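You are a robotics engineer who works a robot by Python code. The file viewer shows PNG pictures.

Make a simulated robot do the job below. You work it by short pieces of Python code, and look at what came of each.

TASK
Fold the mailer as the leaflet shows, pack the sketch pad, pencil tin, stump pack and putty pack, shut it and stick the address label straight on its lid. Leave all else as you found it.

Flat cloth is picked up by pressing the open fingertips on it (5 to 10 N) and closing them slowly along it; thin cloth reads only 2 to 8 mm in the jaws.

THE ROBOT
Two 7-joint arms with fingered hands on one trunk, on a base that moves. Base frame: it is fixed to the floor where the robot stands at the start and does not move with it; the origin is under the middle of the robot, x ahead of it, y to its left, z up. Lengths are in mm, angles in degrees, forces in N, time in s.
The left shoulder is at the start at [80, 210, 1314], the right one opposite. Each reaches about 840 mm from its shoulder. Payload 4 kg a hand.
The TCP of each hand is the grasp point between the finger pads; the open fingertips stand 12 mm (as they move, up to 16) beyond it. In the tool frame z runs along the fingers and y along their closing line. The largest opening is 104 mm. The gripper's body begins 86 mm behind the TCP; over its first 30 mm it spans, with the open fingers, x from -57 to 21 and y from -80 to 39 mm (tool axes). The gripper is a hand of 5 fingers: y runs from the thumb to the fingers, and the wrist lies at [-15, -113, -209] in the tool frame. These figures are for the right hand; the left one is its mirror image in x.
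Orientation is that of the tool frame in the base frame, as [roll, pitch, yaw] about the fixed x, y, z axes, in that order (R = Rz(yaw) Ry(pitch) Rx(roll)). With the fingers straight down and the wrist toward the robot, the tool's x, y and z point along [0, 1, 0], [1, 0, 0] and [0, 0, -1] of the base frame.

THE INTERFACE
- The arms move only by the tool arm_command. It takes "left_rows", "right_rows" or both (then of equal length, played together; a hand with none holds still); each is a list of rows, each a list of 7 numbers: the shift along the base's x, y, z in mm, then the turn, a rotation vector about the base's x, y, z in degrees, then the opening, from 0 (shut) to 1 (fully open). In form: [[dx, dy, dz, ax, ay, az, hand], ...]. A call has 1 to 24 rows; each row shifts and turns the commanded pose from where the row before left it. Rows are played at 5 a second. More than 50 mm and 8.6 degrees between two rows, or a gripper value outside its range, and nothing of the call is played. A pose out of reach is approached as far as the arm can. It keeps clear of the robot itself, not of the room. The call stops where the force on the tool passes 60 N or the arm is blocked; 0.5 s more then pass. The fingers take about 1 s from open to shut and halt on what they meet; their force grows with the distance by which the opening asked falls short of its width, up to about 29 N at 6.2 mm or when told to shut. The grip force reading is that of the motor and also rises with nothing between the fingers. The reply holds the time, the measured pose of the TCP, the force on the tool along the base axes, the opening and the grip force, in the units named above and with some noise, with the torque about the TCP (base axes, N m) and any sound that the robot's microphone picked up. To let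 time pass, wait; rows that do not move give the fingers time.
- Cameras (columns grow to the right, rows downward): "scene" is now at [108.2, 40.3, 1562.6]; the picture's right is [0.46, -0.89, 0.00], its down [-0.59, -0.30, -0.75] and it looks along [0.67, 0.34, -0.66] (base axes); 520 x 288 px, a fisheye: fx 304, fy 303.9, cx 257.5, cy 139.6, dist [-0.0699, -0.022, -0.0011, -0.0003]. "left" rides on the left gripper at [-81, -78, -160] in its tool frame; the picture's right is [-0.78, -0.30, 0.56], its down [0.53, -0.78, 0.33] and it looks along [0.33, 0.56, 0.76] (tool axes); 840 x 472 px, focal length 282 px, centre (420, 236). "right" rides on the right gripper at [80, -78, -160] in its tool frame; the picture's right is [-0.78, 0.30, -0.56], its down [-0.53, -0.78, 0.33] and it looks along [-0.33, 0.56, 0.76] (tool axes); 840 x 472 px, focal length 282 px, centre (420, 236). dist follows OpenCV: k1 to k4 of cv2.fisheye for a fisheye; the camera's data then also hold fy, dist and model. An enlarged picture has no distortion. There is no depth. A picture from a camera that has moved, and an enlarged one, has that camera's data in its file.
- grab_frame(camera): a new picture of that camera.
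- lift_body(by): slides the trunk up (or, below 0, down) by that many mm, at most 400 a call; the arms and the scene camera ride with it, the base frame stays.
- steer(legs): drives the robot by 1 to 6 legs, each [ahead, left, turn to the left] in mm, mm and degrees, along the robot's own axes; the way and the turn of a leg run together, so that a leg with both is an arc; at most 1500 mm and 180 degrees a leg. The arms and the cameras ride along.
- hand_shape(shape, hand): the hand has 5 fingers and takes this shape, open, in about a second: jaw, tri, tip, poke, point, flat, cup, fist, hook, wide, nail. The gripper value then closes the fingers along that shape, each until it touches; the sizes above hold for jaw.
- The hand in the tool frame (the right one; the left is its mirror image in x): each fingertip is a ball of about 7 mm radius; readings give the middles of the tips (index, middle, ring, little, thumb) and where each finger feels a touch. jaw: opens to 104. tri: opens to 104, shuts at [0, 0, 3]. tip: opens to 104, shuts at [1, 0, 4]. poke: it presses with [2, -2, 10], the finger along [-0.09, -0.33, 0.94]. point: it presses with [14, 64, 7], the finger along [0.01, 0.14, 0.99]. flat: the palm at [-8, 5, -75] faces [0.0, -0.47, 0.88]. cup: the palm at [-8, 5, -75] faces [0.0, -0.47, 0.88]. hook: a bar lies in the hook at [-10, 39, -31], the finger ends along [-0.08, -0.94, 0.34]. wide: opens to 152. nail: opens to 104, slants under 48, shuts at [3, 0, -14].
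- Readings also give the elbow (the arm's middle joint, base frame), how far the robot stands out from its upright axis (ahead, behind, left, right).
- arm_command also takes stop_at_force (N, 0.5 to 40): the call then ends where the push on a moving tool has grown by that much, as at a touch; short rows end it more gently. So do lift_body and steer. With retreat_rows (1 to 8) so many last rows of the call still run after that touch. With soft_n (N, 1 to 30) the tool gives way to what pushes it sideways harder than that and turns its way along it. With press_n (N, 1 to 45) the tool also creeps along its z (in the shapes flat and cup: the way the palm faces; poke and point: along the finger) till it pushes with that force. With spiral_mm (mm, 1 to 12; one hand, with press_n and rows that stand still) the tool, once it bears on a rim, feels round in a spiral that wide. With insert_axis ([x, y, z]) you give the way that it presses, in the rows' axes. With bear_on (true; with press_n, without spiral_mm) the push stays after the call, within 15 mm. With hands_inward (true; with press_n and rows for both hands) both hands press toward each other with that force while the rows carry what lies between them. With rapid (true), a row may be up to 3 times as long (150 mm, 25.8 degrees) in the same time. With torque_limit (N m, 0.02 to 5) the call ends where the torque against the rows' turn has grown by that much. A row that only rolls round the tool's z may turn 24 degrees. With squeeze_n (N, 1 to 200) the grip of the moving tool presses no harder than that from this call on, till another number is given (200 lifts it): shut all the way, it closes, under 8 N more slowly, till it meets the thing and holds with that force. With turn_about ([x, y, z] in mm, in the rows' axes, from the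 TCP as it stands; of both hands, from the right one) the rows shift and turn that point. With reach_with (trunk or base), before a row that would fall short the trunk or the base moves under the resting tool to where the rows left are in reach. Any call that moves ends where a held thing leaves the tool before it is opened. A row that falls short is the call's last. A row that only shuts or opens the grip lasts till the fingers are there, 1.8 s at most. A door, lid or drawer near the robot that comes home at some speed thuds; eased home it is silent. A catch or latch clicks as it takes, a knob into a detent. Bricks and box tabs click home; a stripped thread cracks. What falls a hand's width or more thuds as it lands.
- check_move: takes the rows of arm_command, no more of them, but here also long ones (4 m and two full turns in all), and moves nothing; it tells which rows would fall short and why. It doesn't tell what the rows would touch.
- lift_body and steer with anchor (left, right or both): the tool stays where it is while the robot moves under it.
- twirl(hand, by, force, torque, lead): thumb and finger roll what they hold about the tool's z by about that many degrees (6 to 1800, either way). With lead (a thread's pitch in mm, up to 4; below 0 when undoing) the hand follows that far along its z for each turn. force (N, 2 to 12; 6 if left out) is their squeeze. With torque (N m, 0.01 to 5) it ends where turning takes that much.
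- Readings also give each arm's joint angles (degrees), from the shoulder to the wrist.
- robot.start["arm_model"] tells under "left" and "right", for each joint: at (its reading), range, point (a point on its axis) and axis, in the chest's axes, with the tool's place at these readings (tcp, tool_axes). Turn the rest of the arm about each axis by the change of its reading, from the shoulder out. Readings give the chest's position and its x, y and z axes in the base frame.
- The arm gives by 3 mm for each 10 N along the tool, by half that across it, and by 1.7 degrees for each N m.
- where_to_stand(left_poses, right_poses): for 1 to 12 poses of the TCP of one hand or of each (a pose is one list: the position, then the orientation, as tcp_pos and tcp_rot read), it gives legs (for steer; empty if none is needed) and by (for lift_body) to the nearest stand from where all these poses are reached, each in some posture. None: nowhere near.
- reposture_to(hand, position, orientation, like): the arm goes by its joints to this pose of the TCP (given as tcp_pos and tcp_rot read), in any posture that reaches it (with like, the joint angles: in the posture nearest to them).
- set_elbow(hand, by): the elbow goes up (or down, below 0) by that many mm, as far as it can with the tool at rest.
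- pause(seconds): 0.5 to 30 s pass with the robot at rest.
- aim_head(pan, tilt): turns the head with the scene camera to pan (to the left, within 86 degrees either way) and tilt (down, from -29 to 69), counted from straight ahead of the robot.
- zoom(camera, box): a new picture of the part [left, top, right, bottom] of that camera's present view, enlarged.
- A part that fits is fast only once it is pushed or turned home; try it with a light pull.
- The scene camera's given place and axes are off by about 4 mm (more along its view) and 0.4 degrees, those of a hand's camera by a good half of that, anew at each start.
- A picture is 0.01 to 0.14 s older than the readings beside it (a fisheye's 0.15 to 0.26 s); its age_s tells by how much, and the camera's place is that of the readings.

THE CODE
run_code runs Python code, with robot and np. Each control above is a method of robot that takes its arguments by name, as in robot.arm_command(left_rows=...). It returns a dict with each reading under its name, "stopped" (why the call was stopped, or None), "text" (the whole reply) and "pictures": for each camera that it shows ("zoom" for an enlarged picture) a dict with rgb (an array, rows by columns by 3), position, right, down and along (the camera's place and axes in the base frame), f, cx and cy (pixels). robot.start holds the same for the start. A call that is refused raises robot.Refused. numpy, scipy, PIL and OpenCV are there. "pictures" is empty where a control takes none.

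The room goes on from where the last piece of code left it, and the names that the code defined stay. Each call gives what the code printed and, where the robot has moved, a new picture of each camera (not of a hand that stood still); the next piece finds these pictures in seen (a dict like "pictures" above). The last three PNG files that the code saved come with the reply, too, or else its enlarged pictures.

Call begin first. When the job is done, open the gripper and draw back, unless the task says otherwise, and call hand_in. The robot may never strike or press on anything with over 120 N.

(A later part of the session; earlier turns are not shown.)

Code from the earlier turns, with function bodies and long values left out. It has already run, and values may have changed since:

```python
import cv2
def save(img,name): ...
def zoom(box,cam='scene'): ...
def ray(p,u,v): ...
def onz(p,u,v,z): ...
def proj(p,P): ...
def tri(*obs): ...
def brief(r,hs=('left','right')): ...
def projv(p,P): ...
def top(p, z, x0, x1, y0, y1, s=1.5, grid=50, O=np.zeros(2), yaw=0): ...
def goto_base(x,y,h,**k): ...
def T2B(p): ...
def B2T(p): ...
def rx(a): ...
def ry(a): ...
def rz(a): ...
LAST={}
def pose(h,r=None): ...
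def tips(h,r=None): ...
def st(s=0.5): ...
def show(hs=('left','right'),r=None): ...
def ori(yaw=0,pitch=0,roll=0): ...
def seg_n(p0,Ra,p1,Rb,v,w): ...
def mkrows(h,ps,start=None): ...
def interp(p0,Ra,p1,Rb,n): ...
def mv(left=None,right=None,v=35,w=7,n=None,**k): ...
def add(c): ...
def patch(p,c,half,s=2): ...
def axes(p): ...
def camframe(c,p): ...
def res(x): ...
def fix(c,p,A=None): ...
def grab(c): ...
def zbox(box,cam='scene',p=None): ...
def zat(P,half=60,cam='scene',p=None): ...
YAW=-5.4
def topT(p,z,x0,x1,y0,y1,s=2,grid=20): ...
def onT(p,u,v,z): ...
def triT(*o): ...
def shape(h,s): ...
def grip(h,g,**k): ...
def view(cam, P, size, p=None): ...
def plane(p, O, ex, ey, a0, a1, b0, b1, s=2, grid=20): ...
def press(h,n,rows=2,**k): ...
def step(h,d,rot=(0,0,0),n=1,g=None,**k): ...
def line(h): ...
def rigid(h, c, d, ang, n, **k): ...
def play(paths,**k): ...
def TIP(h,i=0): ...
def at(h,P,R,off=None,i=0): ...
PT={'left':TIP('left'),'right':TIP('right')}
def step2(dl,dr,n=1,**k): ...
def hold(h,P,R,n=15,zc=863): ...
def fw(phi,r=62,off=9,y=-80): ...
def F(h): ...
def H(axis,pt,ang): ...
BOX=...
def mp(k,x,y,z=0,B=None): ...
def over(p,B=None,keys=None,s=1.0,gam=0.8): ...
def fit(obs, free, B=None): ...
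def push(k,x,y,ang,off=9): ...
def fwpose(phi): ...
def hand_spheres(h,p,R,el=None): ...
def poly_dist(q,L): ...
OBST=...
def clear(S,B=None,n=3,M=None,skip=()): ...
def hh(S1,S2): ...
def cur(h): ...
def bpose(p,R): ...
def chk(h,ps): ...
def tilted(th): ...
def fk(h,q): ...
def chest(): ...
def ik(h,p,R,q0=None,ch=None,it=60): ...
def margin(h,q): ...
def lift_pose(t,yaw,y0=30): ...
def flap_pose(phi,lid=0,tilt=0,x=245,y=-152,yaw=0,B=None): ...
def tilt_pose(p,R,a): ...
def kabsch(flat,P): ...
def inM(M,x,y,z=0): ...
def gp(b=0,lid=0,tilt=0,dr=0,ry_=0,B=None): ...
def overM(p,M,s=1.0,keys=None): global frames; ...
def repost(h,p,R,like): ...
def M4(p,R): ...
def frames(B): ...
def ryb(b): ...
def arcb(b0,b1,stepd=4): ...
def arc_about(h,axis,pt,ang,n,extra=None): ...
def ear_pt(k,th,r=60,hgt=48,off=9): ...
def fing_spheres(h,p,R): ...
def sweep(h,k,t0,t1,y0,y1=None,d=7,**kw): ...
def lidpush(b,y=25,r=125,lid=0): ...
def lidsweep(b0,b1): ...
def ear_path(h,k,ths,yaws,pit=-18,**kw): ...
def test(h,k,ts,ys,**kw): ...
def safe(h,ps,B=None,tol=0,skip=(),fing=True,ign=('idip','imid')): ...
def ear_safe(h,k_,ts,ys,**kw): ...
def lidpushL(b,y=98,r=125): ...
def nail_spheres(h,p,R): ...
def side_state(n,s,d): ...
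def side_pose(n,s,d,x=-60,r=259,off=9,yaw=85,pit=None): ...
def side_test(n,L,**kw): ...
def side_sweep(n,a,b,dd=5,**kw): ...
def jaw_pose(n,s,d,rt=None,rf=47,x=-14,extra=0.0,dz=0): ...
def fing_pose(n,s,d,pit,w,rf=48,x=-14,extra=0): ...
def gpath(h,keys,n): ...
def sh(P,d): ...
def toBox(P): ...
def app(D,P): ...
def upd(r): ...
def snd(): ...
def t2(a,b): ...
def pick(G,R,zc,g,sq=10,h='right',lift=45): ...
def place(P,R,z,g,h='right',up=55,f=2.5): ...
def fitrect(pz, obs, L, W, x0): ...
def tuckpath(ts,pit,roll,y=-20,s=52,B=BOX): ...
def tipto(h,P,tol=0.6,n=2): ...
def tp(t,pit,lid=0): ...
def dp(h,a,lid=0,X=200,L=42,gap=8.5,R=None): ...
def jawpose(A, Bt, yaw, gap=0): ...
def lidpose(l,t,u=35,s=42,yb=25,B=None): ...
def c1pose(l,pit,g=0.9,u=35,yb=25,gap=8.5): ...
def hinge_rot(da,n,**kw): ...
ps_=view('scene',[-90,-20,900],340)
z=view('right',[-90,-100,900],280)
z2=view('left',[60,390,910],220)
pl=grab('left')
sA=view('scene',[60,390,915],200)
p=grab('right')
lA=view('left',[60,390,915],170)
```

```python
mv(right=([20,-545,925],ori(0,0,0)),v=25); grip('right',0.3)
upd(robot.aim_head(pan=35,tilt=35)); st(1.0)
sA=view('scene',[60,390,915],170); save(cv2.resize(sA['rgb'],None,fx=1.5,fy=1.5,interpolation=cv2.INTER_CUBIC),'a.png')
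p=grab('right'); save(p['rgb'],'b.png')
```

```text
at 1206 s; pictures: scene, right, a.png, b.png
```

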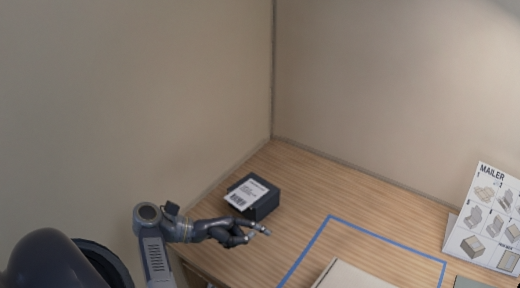

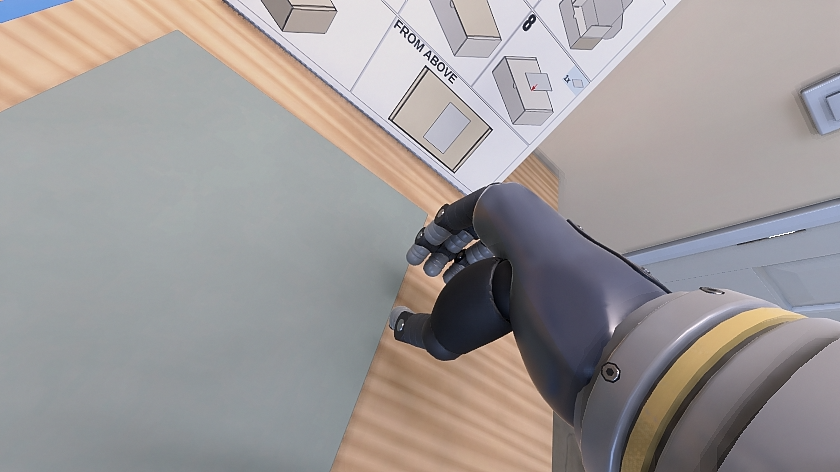

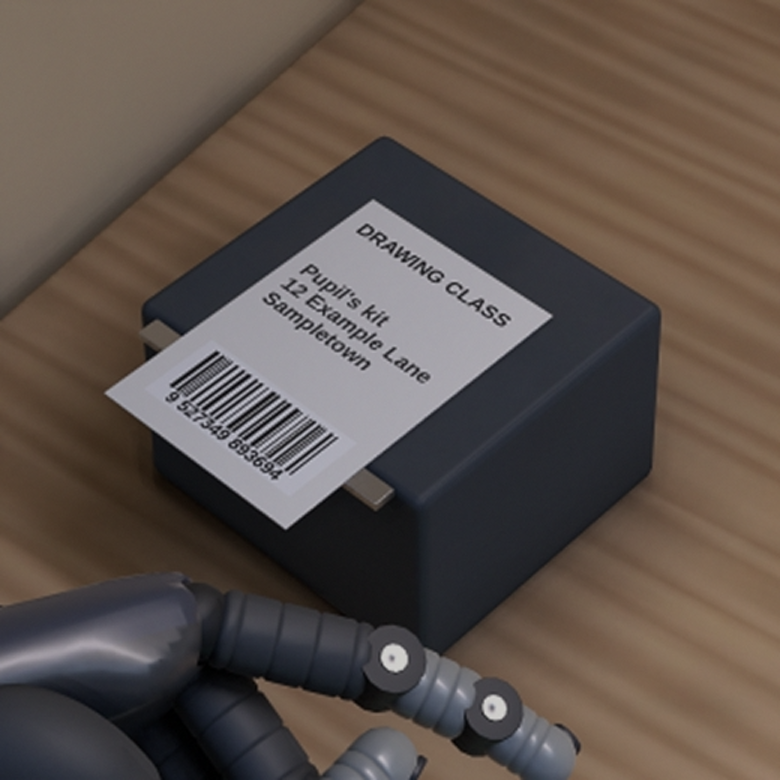

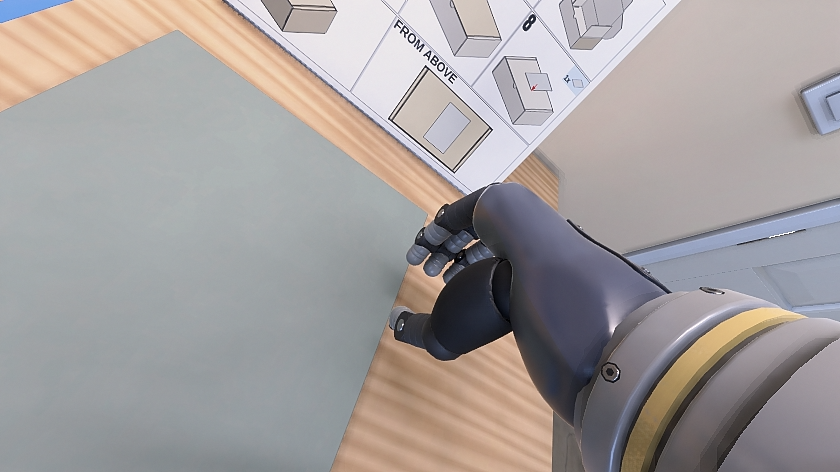

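```python
s=1/1.5
LC=[]
for a,b_ in [((235,54),(373,199)),((549,155),(552,316)),((452,395),(286,529)),((7,301),(105,393)),((533,332),(392,489)),((528,348),(377,503)),((12,203),(157,320))]:
    X,e=triT((lA,*a),(sA,b_[0]*s,b_[1]*s)); LC.append(X); print(X,e)
print([np.linalg.norm(LC[i]-LC[(i+1)%4]) for i in range(4)])
zf=zbox([375,55,505,185],'right',p); save(zf['rgb'],'a.png')
zg=zbox([475,35,600,140],'right',p); save(zg['rgb'],'b.png')
```

```text
[116.1 437.1 921.9] [0.4, 0.4]
[104.1 361.1 922.5] [0.2, 0.2]
[ -8.6 377.2 921.7] [0.2, 0.2]
[  4.6 454.8 918.9] [0.2, 0.2]
[ 21.1 361.7 920.6] [0.3, 0.3]
[ 14.8 362.5 920.1] [0.3, 0.3]
[ 37.4 461.8 918.5] [0.3, 0.3]
[np.float64(76.85341012453951), np.float64(113.84049919528614), np.float64(78.7404950690024), np.float64(112.94849538791156)]
at 1206 s; pictures: a.png, b.png
```

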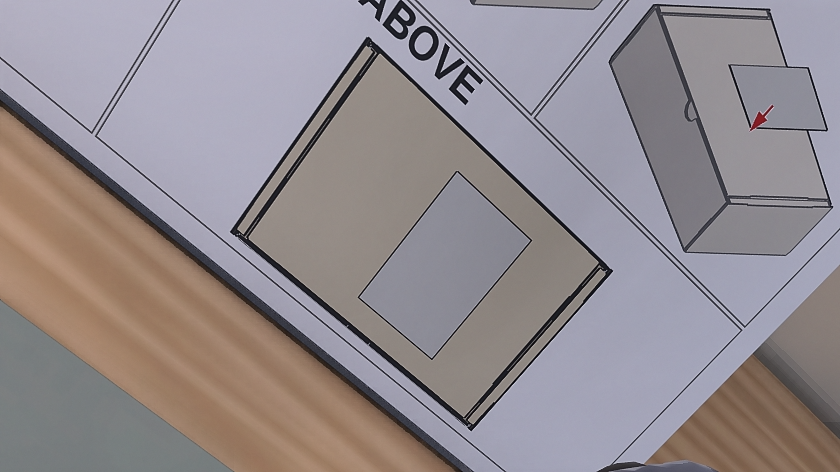

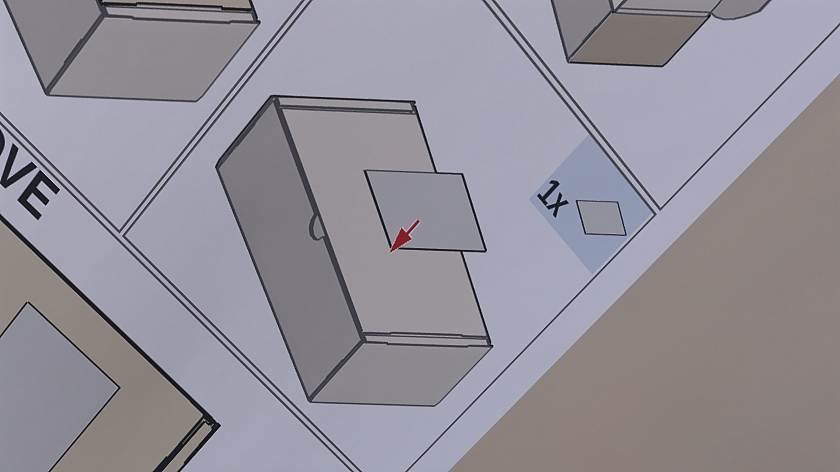

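```python
src=np.float32([(368,37),(612,271),(471,430),(231,232)])
dst=np.float32([(82,122.5),(82,-122.5),(-82,-122.5),(-82,122.5)])
Hm=cv2.getPerspectiveTransform(src,dst)
L=cv2.perspectiveTransform(np.float32([[(458,171),(532,241),(432,359),(359,297)]]),Hm)[0]; print(L,L.mean(0))
A=np.array([[0,-3,450],[-3,0,320],[0,0,1.]])
save(cv2.warpPerspective(zf['rgb'],A@Hm,(900,640),flags=cv2.INTER_CUBIC),'a.png')
mv(right=([-40,-330,1000],ori(0,-10,0)),v=35)
```

```text
[[ 58.5  17.5]
 [ 58.2 -58.8]
 [-58.  -58.2]
 [-57.7  17.8]] [  0.3 -20.4]
at 1208 s; pictures: scene, right, a.png
```

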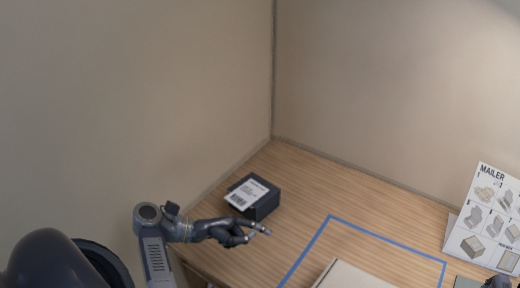

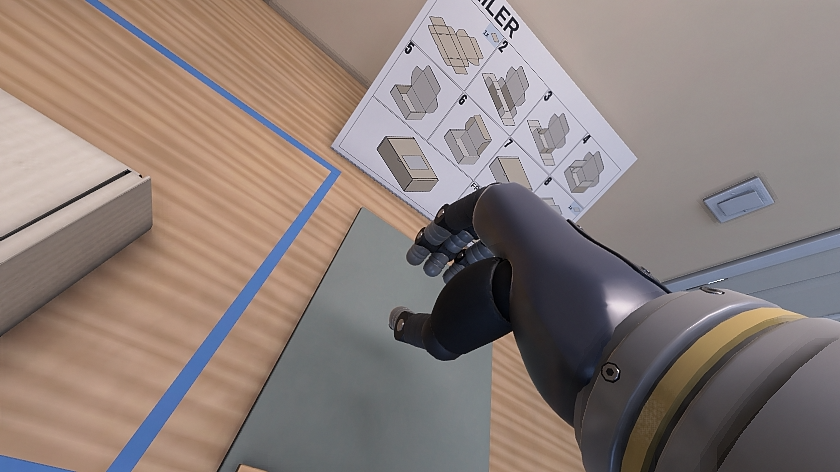

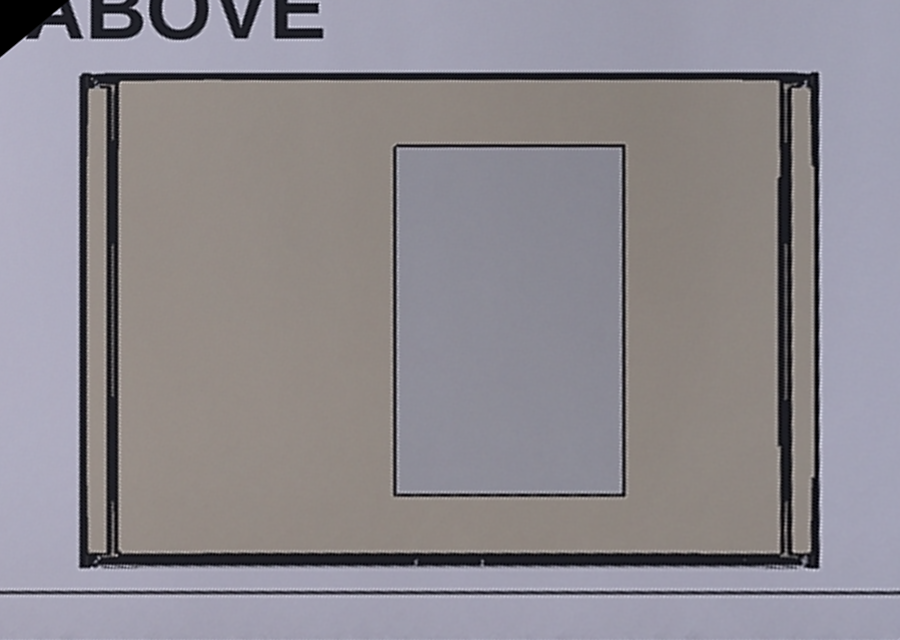

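```python
shape('right','point')
LY=-8.6; ux=rz(LY)@np.array([1,0,0.]); FE=(LC[2]+LC[3])/2; FE[2]=921; print(FE)
Rp=ori(LY,-65,0); Pp=FE+ux*11+[0,0,2]
OB2=dict(OBST); 
c0,hd=chest()
for bx,by,bz in [(-554,70,1303),(-580,70,1303),(-580,120,1303),(-580,70,1250)]:
    ch=(np.array([bx,by,bz]),hd)
    for P in (Pp,Pp-ux*70+[0,0,40]):
        q,e,el=ik('left',P,Rp,q0=[0,10,0,90,0,-40,0],ch=ch); S=hand_spheres('left',P,Rp,el); print((bx,by,bz),round(e),q.round(),el,clear(S,n=2))
Pt=mp('floor',-46,-20.4,95)
for bx,by,bz in [(-640,-200,1303),(-660,-120,1303),(-680,-200,1260)]:
    ch=(np.array([bx,by,bz]),hd)
    for pit in (-65,-80):
        R=ori(-3,pit,0); q,e,el=ik('left',Pt,R,q0=[0,10,0,90,0,-40,0],ch=ch); S=hand_spheres('left',Pt,R,el); print((bx,by,bz),pit,round(e),q.round(),el,clear(S,n=2))
    R=ori(50,-10,10); P,_=at('right',mp('floor',45,-20,80),R,PT['right']); q,e,el=ik('right',P,R,q0=[-20,20,-10,80,10,-70,0],ch=ch); print('  R',round(e),q.round(),hh(S,hand_spheres('right',P,R,el)))
```

```text
[ -2. 416. 921.]
(-554, 70, 1303) 0 [  15.   10.   27.   59.  116.  -59. -126.] [-440.5  279.3 1004.9] [(13, 'wrist', 'table'), (26, 'wrist', 'wallL')]
(-554, 70, 1303) 0 [   2.   -2.   43.   77.  115.  -60. -115.] [-500.9  264.7 1004.1] [(16, 'wrist', 'wallL'), (75, 'j7', 'table')]
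(-580, 70, 1303) 0 [  26.   14.   11.   54.  121.  -56. -129.] [-454.2  298.2 1007.2] [(13, 'wrist', 'table'), (26, 'wrist', 'wallL')]
(-580, 70, 1303) 0 [   9.    2.   36.   74.  112.  -59. -115.] [-503.2  267.  1002.9] [(16, 'wrist', 'wallL'), (75, 'j7', 'table')]
(-580, 120, 1303) 0 [  15.    9.   13.   59.  128.  -49. -134.] [-476.2  331.5 1003.9] [(13, 'wrist', 'table'), (26, 'wrist', 'wallL')]
(-580, 120, 1303) 0 [ -18.   -6.   47.   79.  128.  -47. -124.] [-549.8  329.5 1006.5] [(16, 'wrist', 'wallL'), (75, 'j7', 'table')]
(-580, 70, 1250) 0 [  26.   11.    9.   67.  116.  -50. -117.] [-467.   292.7  952.1] [(13, 'wrist', 'table'), (26, 'wrist', 'wallL')]
(-580, 70, 1250) 0 [  16.    1.   28.   85.  107.  -54. -104.] [-510.2  267.1  950. ] [(16, 'wrist', 'wallL'), (75, 'j7', 'table')]
(-640, -200, 1303) -65 0 [  4. -16.  -7.  85.  -1.  33.  -1.] [-663.4    5.1 1020.3] [(58, 'palm', 'f'), (67, 'palm', 'tuck')]
(-640, -200, 1303) -80 0 [ 2. -9. -6. 68.  1. 58. -2.] [-630.2    9.2 1010.5] [(47, 'palm', 'f'), (58, 'palm', 'lid')]
  R 0 [-17.  37.  -8.  59.  37. -58. -31.] (108, 'mcp', 'cam')
(-660, -120, 1303) -65 0 [ 53. -20. -54.  79. -13.  34.  -4.] [-661.6    8.3 1024.8] [(58, 'palm', 'f'), (67, 'palm', 'tuck')]
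(-660, -120, 1303) -80 0 [ 35.  -4. -55.  62.  16.  60. -19.] [-615.6   85.4 1004.6] [(47, 'palm', 'f'), (58, 'palm', 'lid')]
  R 0 [ -8.  36.  -5.  60.  41. -65. -42.] (108, 'mcp', 'cam')
(-680, -200, 1260) -65 0 [  4. -10.  -7.  89.   0.  23.  -2.] [-674.3    7.1  968.5] [(58, 'palm', 'f'), (67, 'palm', 'tuck')]
(-680, -200, 1260) -80 0 [ 1. -5. -6. 74.  1. 49. -2.] [-649.9   10.1  963.5] [(47, 'palm', 'f'), (58, 'palm', 'lid')]
  R 0 [-16.  46.  -7.  52.  37. -61. -32.] (108, 'mcp', 'cam')
at 1210 s; pictures: scene, right
```

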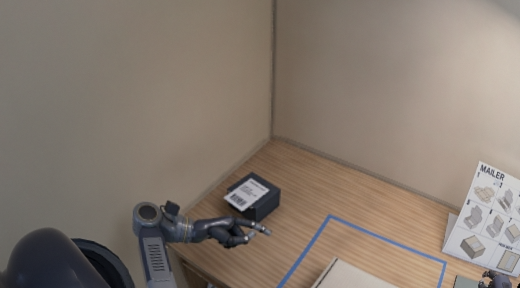

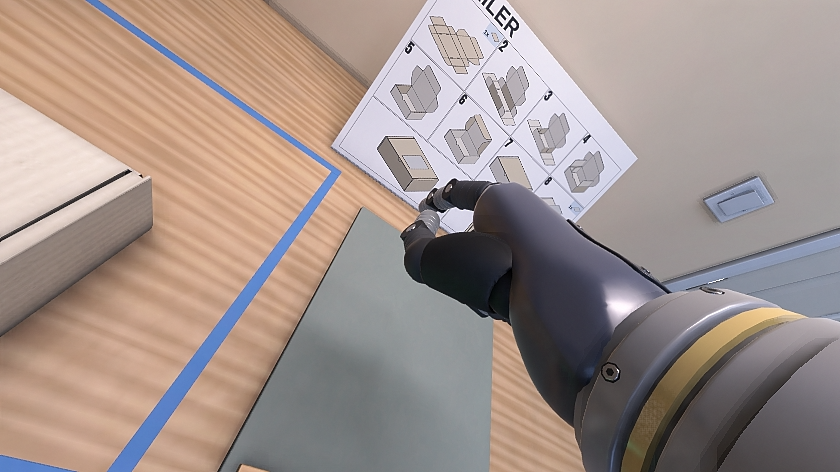

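```python
grip('right',1.0)
shape('left','tri'); grip('left',0.27)
Rp=ori(0,-58,0)
print({k_:v for k_,v in LAST.items() if 'stand' in k_ or 'out' in k_})
upd(goto_base(*T2B([-610,-24,0])[:2],YAW)); 
repost('left',[-130,230,1000],Rp,[4,-5,0,85,-20,35,20]); st(); show(); print(LAST['left_joint angles'])
upd(goto_base(*T2B([-610,110,0])[:2],YAW)); print(chest())
upd(robot.aim_head(pan=20,tilt=40))
st(1.0); show(); print(np.array(LAST['left_fingertips']))
lB=view('left',[40,400,921],200); save(lB['rgb'],'a.png')
sB=view('scene',[40,400,921],190); save(cv2.resize(sB['rgb'],None,fx=1.5,fy=1.5,interpolation=cv2.INTER_CUBIC),'b.png')
```

```text
{'stands out': [590.0, 270.0, 534.0, 366.0], "left joints allow a turn about the tool's z of": [70.0, -50.0], "right joints allow a turn about the tool's z of": [210.0, -190.0], 'left hand out of reach, approached as far as the arm can': "row 4 (row 4: the arm would meet the robot's body; short by 18.0 mm and 6.0 degrees)", 'right hand out of reach, approached as far as the arm can': "row 4 (row 4: the arm would meet the robot's body; short by 19.0 mm and 4.0 degrees)"}
repost [ -4.2 -21.8  15.  104.2 -36.1  15.8  41.5] 0 [-663.1  191.4 1029.9]
t=1219.6 stop=None {}
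  left p [-129.9  230.2  999.6] ypr [  0.2 -58.    0.2] F [0.2 0.  0. ] w 27.1 gf 0.1 el [-663.4  188.7 1029.8]
  right p [ -92.6 -325.9 1001.8] ypr [ 0.2 -9.8  0.1] F [ 0.2  0.  -0.2] w 0.0 gf 0.0 el [-457.2 -235.4 1009.4]
[-2.8, -22.3, 14.0, 104.6, -36.6, 16.2, 41.8]
(array([-606.8,  113.5, 1301.7]), 0.10000000000000053)
t=1224.1 stop=None {}
  left p [-125.3  363.   999.5] ypr [ -0. -58.   0.] F [-0.2  0.7 -1.1] w 27.1 gf 0.0 el [-655.7  323.4 1031.8]
  right p [ -89.2 -194.  1000.6] ypr [-0.1 -9.8  0. ] F [0.9 0.6 0. ] w 0.0 gf 0.0 el [-457.5  -98.4 1009.9]
[[ -9.   21.3   3.8]
 [  9.1  21.4   4. ]
 [ 24.5  -7.  -55.1]
 [ 37.   -8.1 -61.8]
 [  0.2 -22.4   3.4]]
at 1224 s; pictures: scene, right, left, a.png, b.png
```

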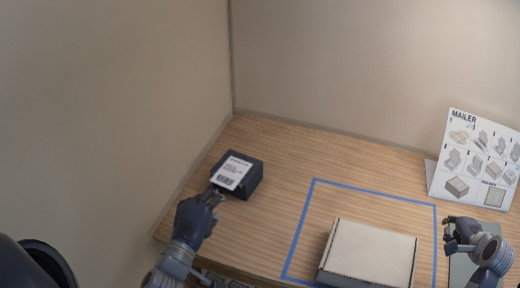

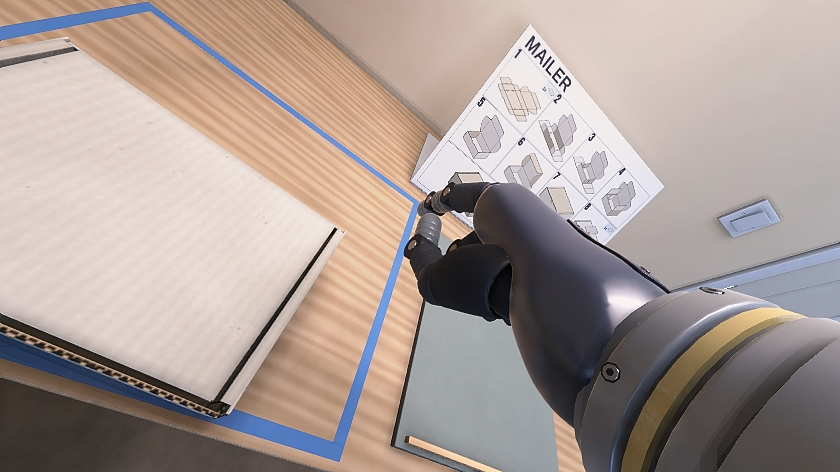

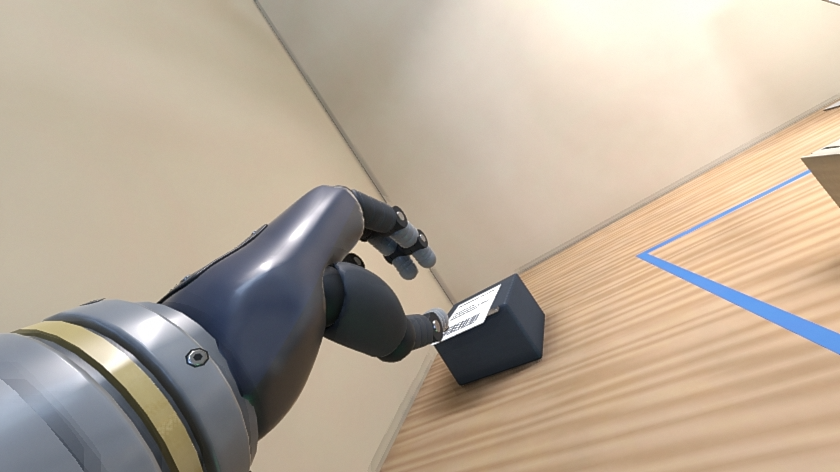

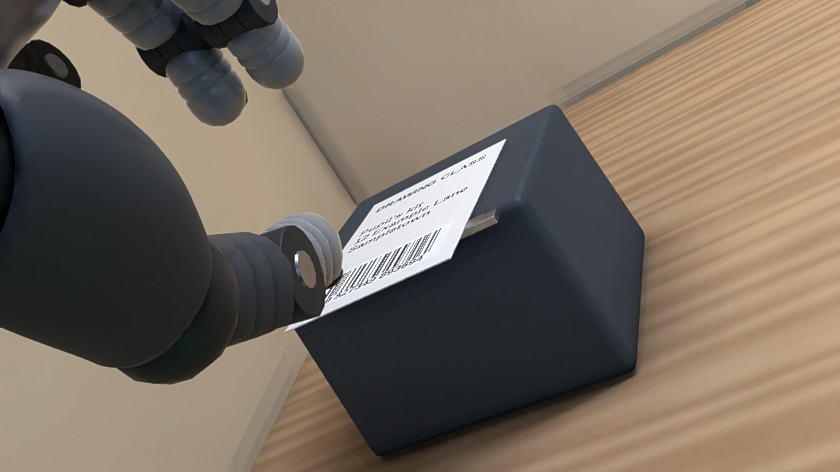

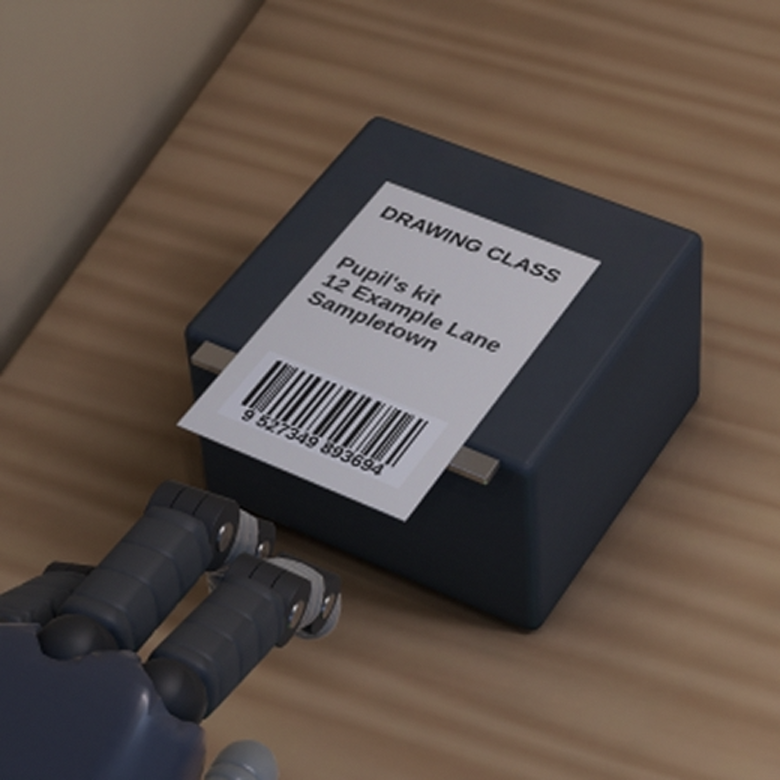

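```python
s=1/1.5; L2=[]
for a,b_ in [((506,139),(601,262)),((451,259),(405,522)),((286,331),(177,425))]:
    X,e=triT((lB,*a),(sB,b_[0]*s,b_[1]*s)); L2.append(X); print(X,e)
print('wall base',[onT(sB,u*s,v*s,849) for u,v in [(265,0),(0,378)]])
FE=(L2[1]+L2[2])/2; print(FE)
mv(left=(FE+[-45,3,40],Rp),v=20); st(); show(('left',)); print(clear(cur('left'),n=2))
mv(left=(FE+[-25,2,2],Rp),v=10,stop_at_force=3); st(); line('left'); print(tips('left'),clear(cur('left'),n=2))
lC=view('left',FE,130); save(lC['rgb'],'a.png')
sC=view('scene',FE,140); save(cv2.resize(sC['rgb'],None,fx=1.5,fy=1.5,interpolation=cv2.INTER_CUBIC),'b.png')
```

```text
[102.5 360.9 923.7] [0.9, 0.9]
[-10.6 376.8 923.4] [0.6, 0.6]
[ -0.3 451.3 924.3] [0.3, 0.3]
wall base [array([260.8, 552.9, 849. ]), array([ 57.3, 551.9, 849. ])]
[ -5.5 414.1 923.9]
t=1226.0 stop=None {}
  left p [-48.4 417.6 963.5] ypr [ -0. -58.   0.] F [-0.3 -0.2  0.7] w 27.1 gf 0.0 el [-567.7  320.6 1004.4]
[(58, 'wrist', 'wallL'), (94, 'j7', 'table')]
l [-31.6 416.3 924.8] F [-0.4 -0.4  0.1] w 27.1 touch None  
[[-17.1 407.3 940.8]
 [-16.9 425.4 940.8]
 [-82.  440.8 948.1]
 [-88.3 453.3 950.7]
 [-40.6 416.5 904. ]] [(53, 'j7', 'table'), (60, 'wrist', 'wallL')]
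at 1229 s; pictures: scene, left, a.png, b.png
```

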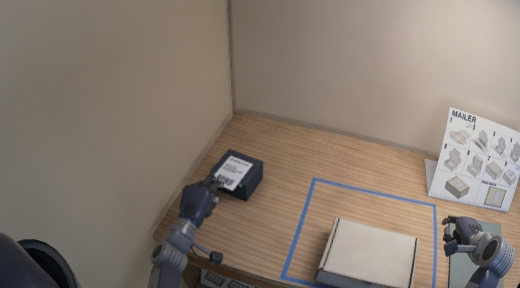

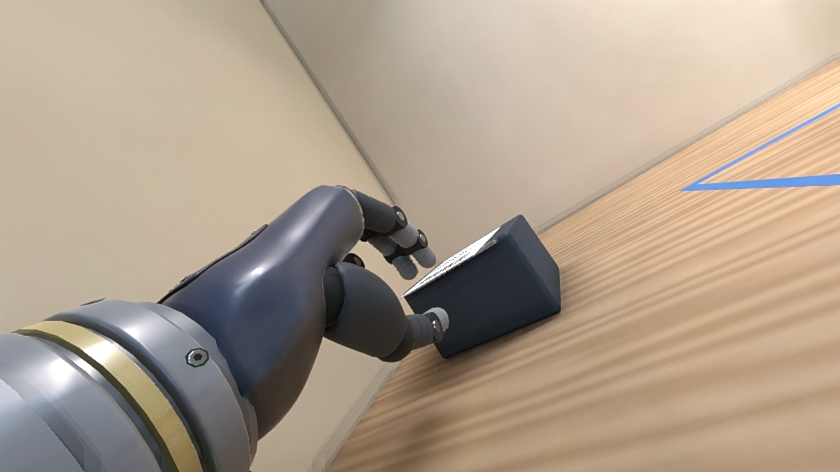

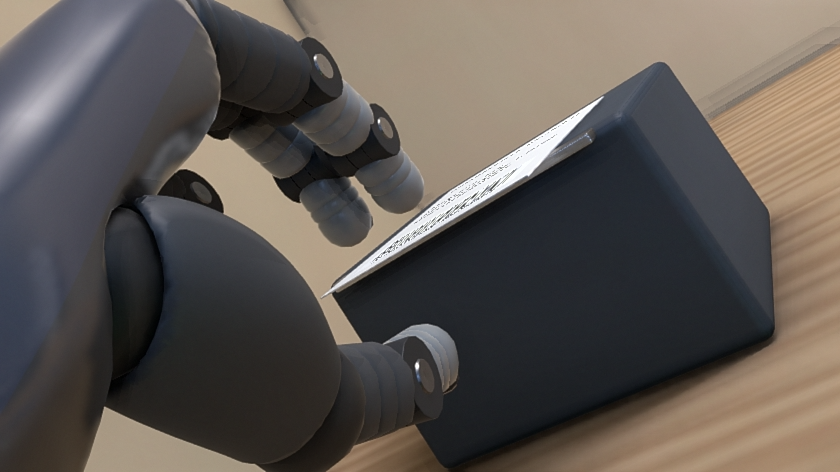

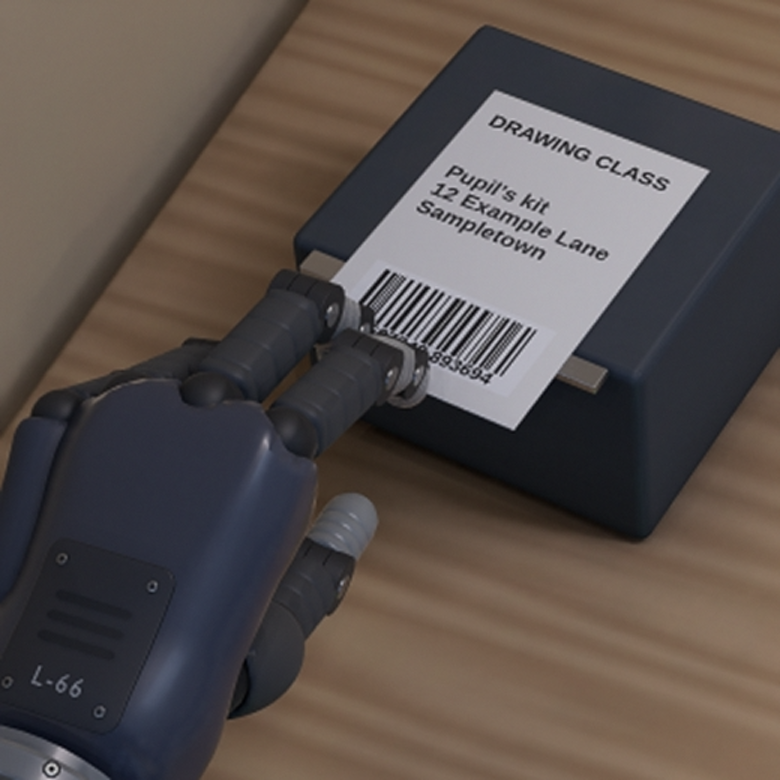

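```python
for a,b_ in [((603,97),(710,171)),((527,176),(513,431))]:
    X,e=triT((lC,*a),(sC,b_[0]*s,b_[1]*s)); print(X,e)
X,e=triT((lC,322,297),(sB,177*s,425*s)); print(X,e)
Rp=ori(0,-62,0)
grip('left',0.17)
mv(left=([FE[0]+10,414,925],Rp),v=5,w=1,stop_at_force=2); st(); line('left'); print(tips('left'),clear(cur('left'),n=2))
lC=view('left',FE+[10,0,0],110); save(lC['rgb'],'a.png')
sC=view('scene',FE,140); save(cv2.resize(sC['rgb'],None,fx=1.5,fy=1.5,interpolation=cv2.INTER_CUBIC),'b.png')
```

```text
[103.8 361.9 922.7] [1.6, 1.6]
[-10.  377.9 922.8] [1.3, 1.3]
[  0.4 452.2 923.2] [0.7, 0.7]
l [  2.9 412.4 927.1] F [ 0.4 -1.2  0.5] w 17.1 touch None  
[[ 14.5 403.5 939.2]
 [ 13.8 421.2 939.7]
 [-48.9 436.9 946.9]
 [-55.5 449.  948.7]
 [ -1.9 412.8 912. ]] [(33, 'wrist', 'table'), (54, 'palm', 'disp')]
at 1232 s; pictures: scene, left, a.png, b.png
```

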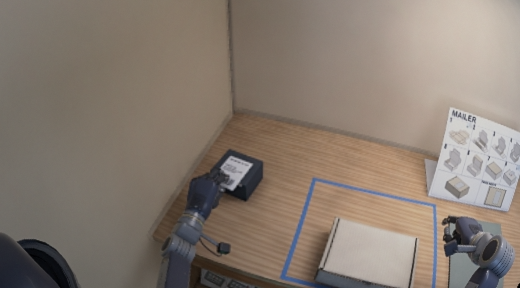

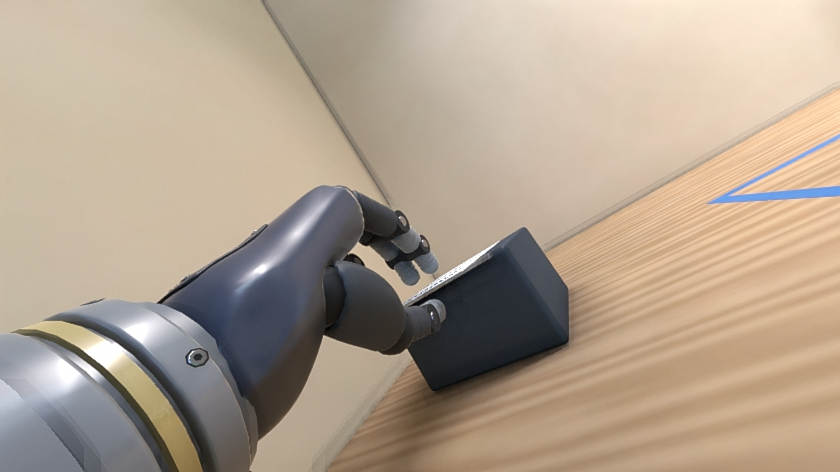

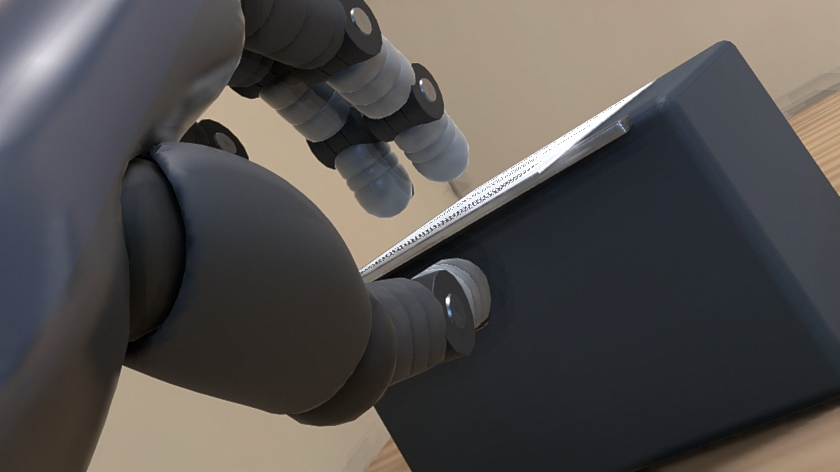

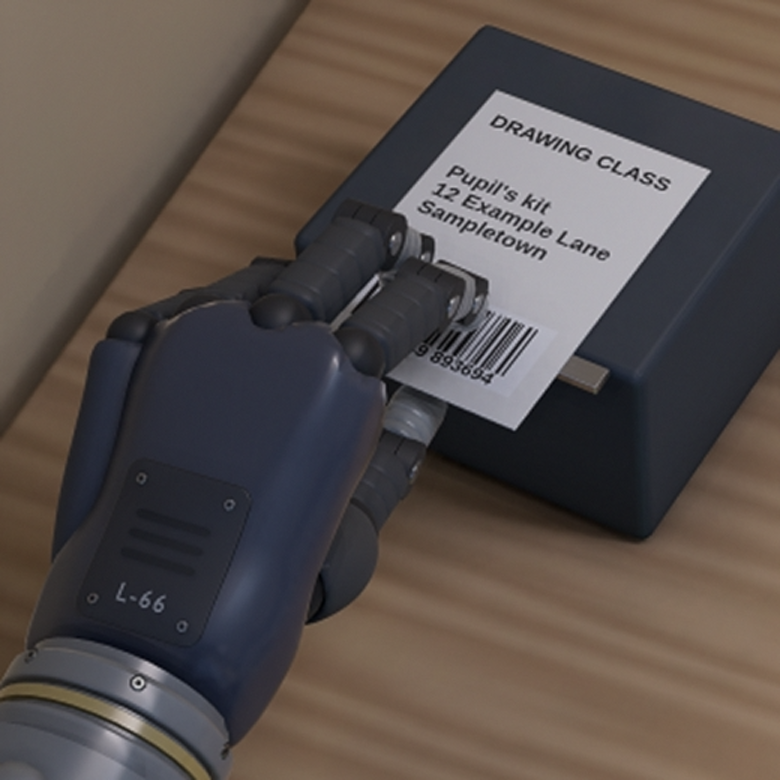

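```python
step('left',[3.5,1,-2.5],n=3); st(); print(tips('left')[[0,1,4]])
grip('left',0.07); st(); line('left'); print(tips('left')[[0,1,4]])
lC=view('left',FE+[10,0,0],90); save(lC['rgb'],'a.png')
```

```text
[[ 19.5 405.8 937.6]
 [ 18.8 423.5 938.1]
 [  3.1 415.1 910.4]]
l [  7.8 414.7 925.6] F [-0.6  0.   0.8] w 6.5 touch [[15.7, 405.3, 926.5], None, None, None, None]  
[[ 16.8 406.  933. ]
 [ 16.2 424.2 933.2]
 [  5.1 415.  915. ]]
at 1235 s; pictures: scene, left, a.png
```

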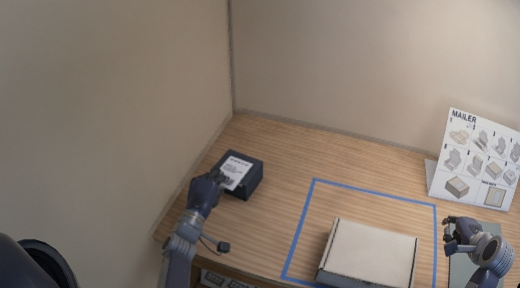

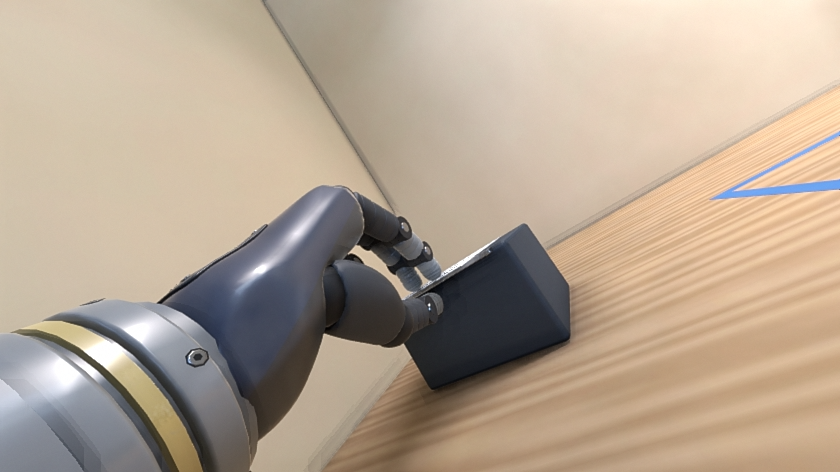

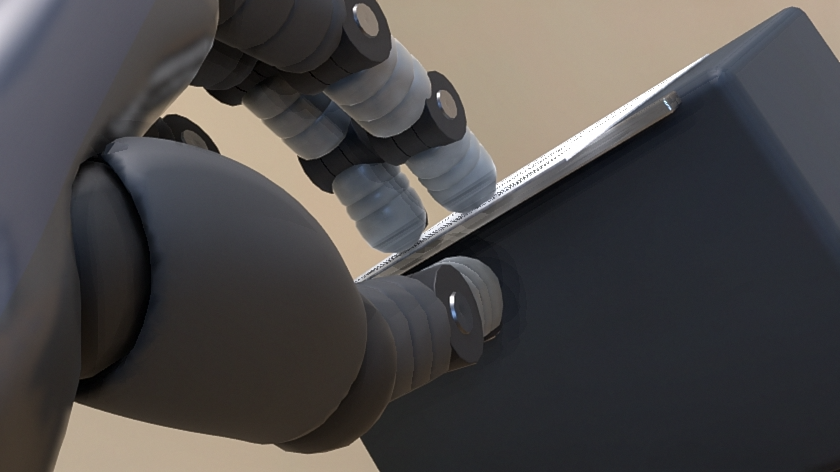

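```python
step('left',[0,0,2],n=2)
grip('left',0,squeeze_n=10); st(); line('left'); print(tips('left')[[0,1,4]],LAST['left_gripper_force'])
lC=view('left',FE+[30,0,0],140); save(lC['rgb'],'a.png')
sC=view('scene',FE+[40,0,0],170); save(cv2.resize(sC['rgb'],None,fx=1.5,fy=1.5,interpolation=cv2.INTER_CUBIC),'b.png')
```

```text
l [  8.2 414.9 925.7] F [-0.3 -0.7  2.1] w 0.0 touch [[14.2, 406.9, 926.5], [19.9, 420.3, 924.6], None, None, [-0.3, 414.3, 924.7]]  
[[ 14.8 406.4 929.3]
 [ 15.5 423.3 930.9]
 [  7.8 414.9 920.7]] 10.3
at 1237 s; pictures: scene, left, a.png, b.png
```

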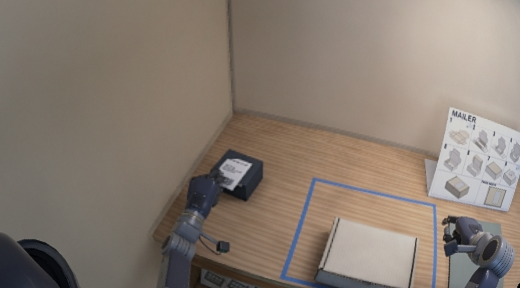

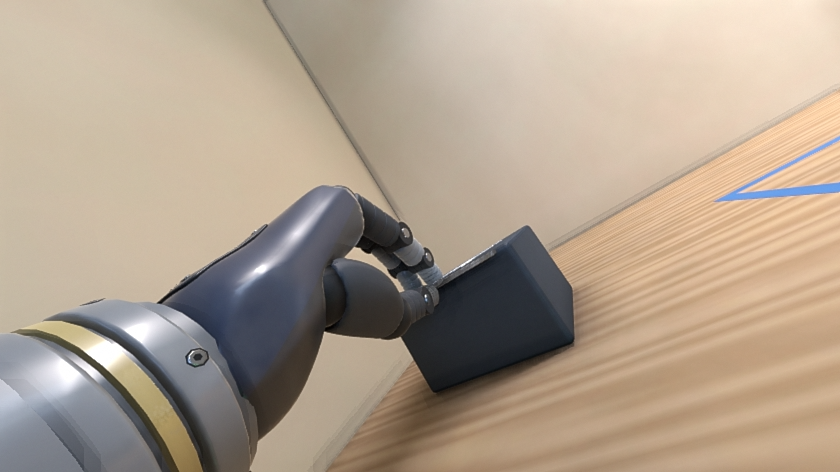

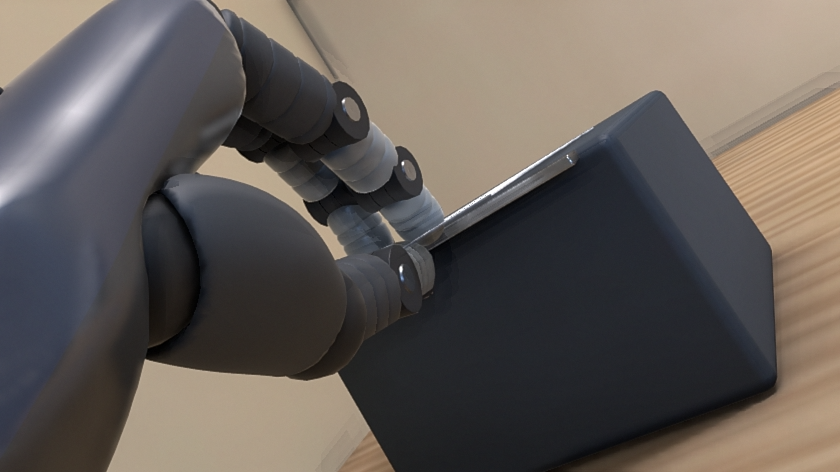

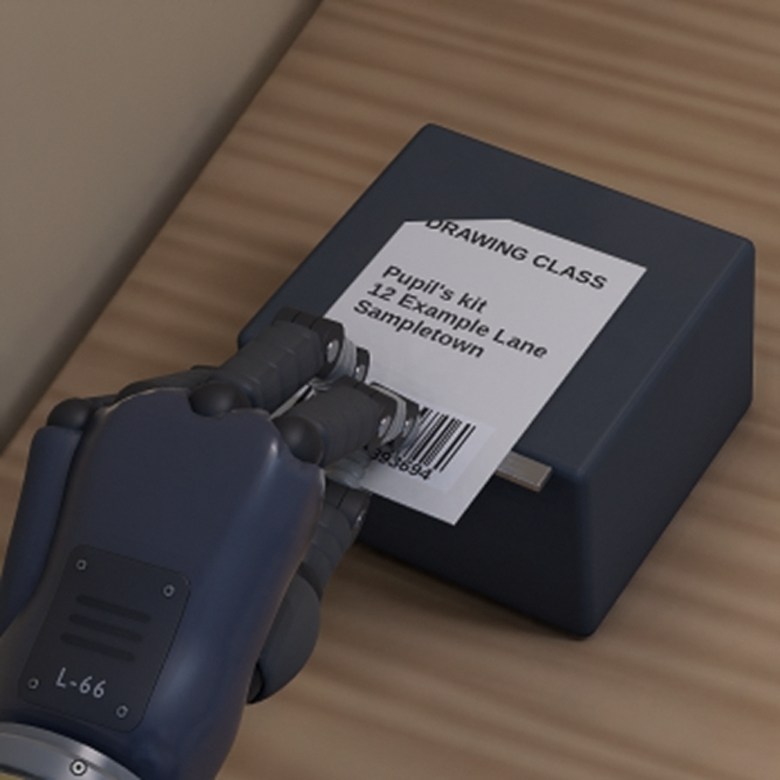

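```python
step('left',[-8,1,8],n=6,stop_at_force=6); st(); line('left')
lC=view('left',FE+[30,0,0],140); save(lC['rgb'],'a.png')
sC=view('scene',FE+[40,0,0],170); save(cv2.resize(sC['rgb'],None,fx=1.5,fy=1.5,interpolation=cv2.INTER_CUBIC),'b.png')
```

```text
l [ -0.5 414.7 934.3] F [ 0.1 -0.6  1.4] w 0.0 touch [[4.7, 406.6, 933.2], [10.1, 420.9, 934.0], None, None, [-5.3, 414.4, 934.2]]
at 1239 s; pictures: scene, left, a.png, b.png
```

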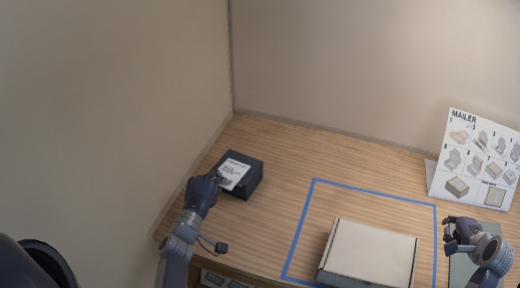

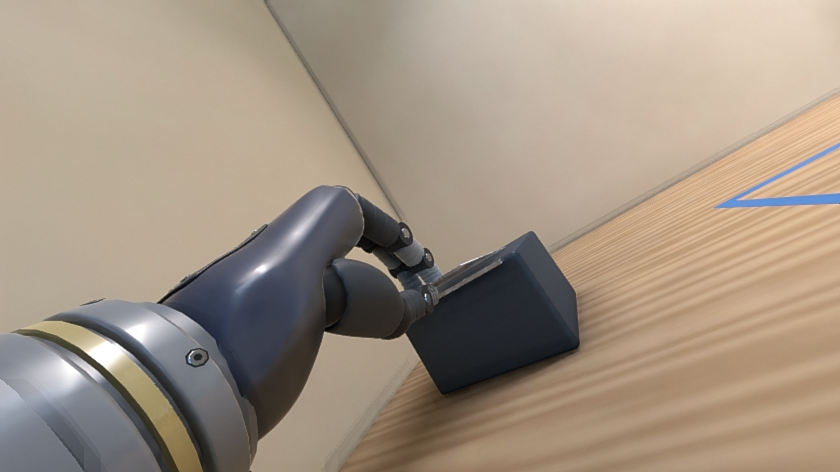

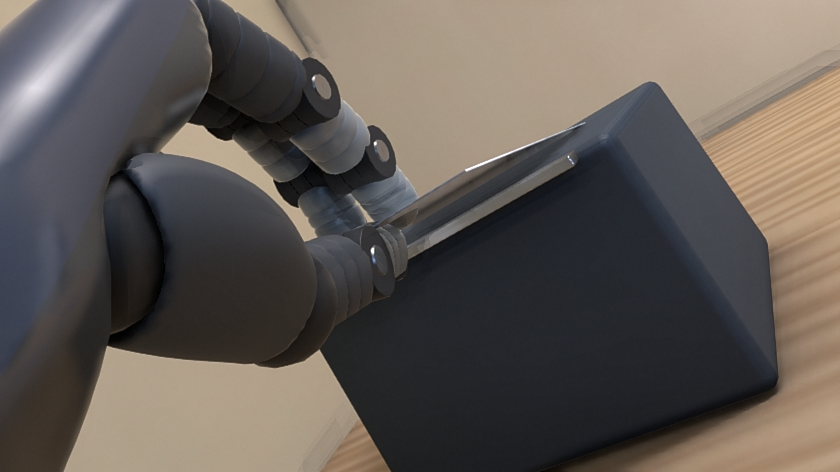

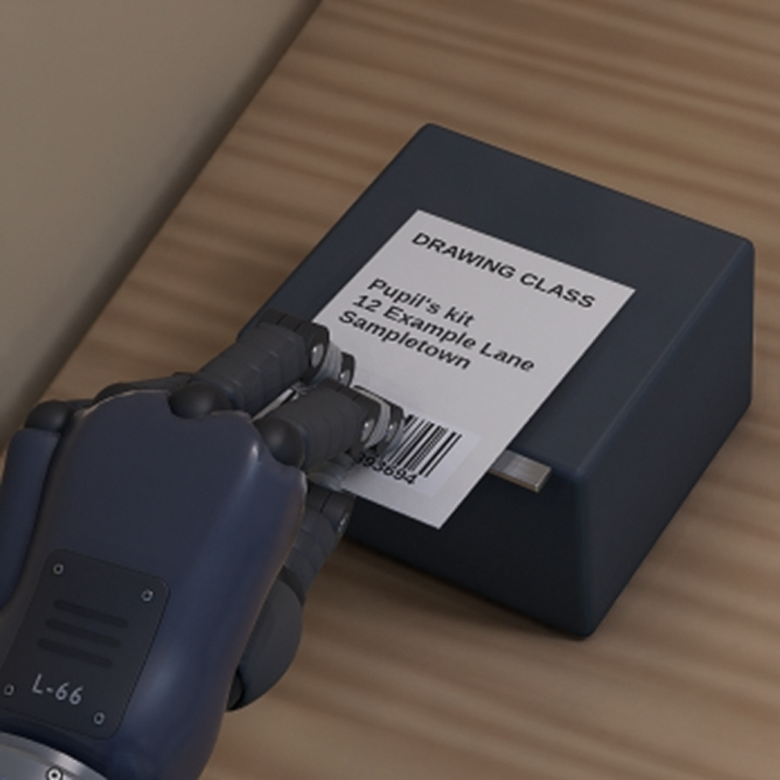

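```python
step('left',[-10,0,30],n=8); st(); line('left')
p0,_=pose('left')
mv(left=(p0+[-25,-15,50],ori(0,-72,0)),v=8,w=2); st(1.0); line('left'); print(clear(cur('left'),n=2))
Cc=pose('left')[0]+[40,0,-10]
lC=view('left',Cc,170); save(lC['rgb'],'a.png')
sC=view('scene',Cc,190); save(cv2.resize(sC['rgb'],None,fx=1.5,fy=1.5,interpolation=cv2.INTER_CUBIC),'b.png')
```

```text
l [-10.7 417.3 964.8] F [ 0.1  0.1 -0.6] w 0.0 touch [[-7.1, 410.0, 964.7], [-8.1, 426.1, 963.8], None, None, [-8.0, 418.0, 964.2]]  
l [ -34.4  400.1 1014.9] F [ 1.5 -0.8  0. ] w 0.0 touch [[-31.1, 391.8, 1015.9], [-31.0, 409.7, 1016.1], None, None, [-31.8, 400.6, 1014.7]]  
[(76, 'wrist', 'wallL'), (88, 'wrist', 'table')]
at 1245 s; pictures: scene, left, a.png, b.png
```

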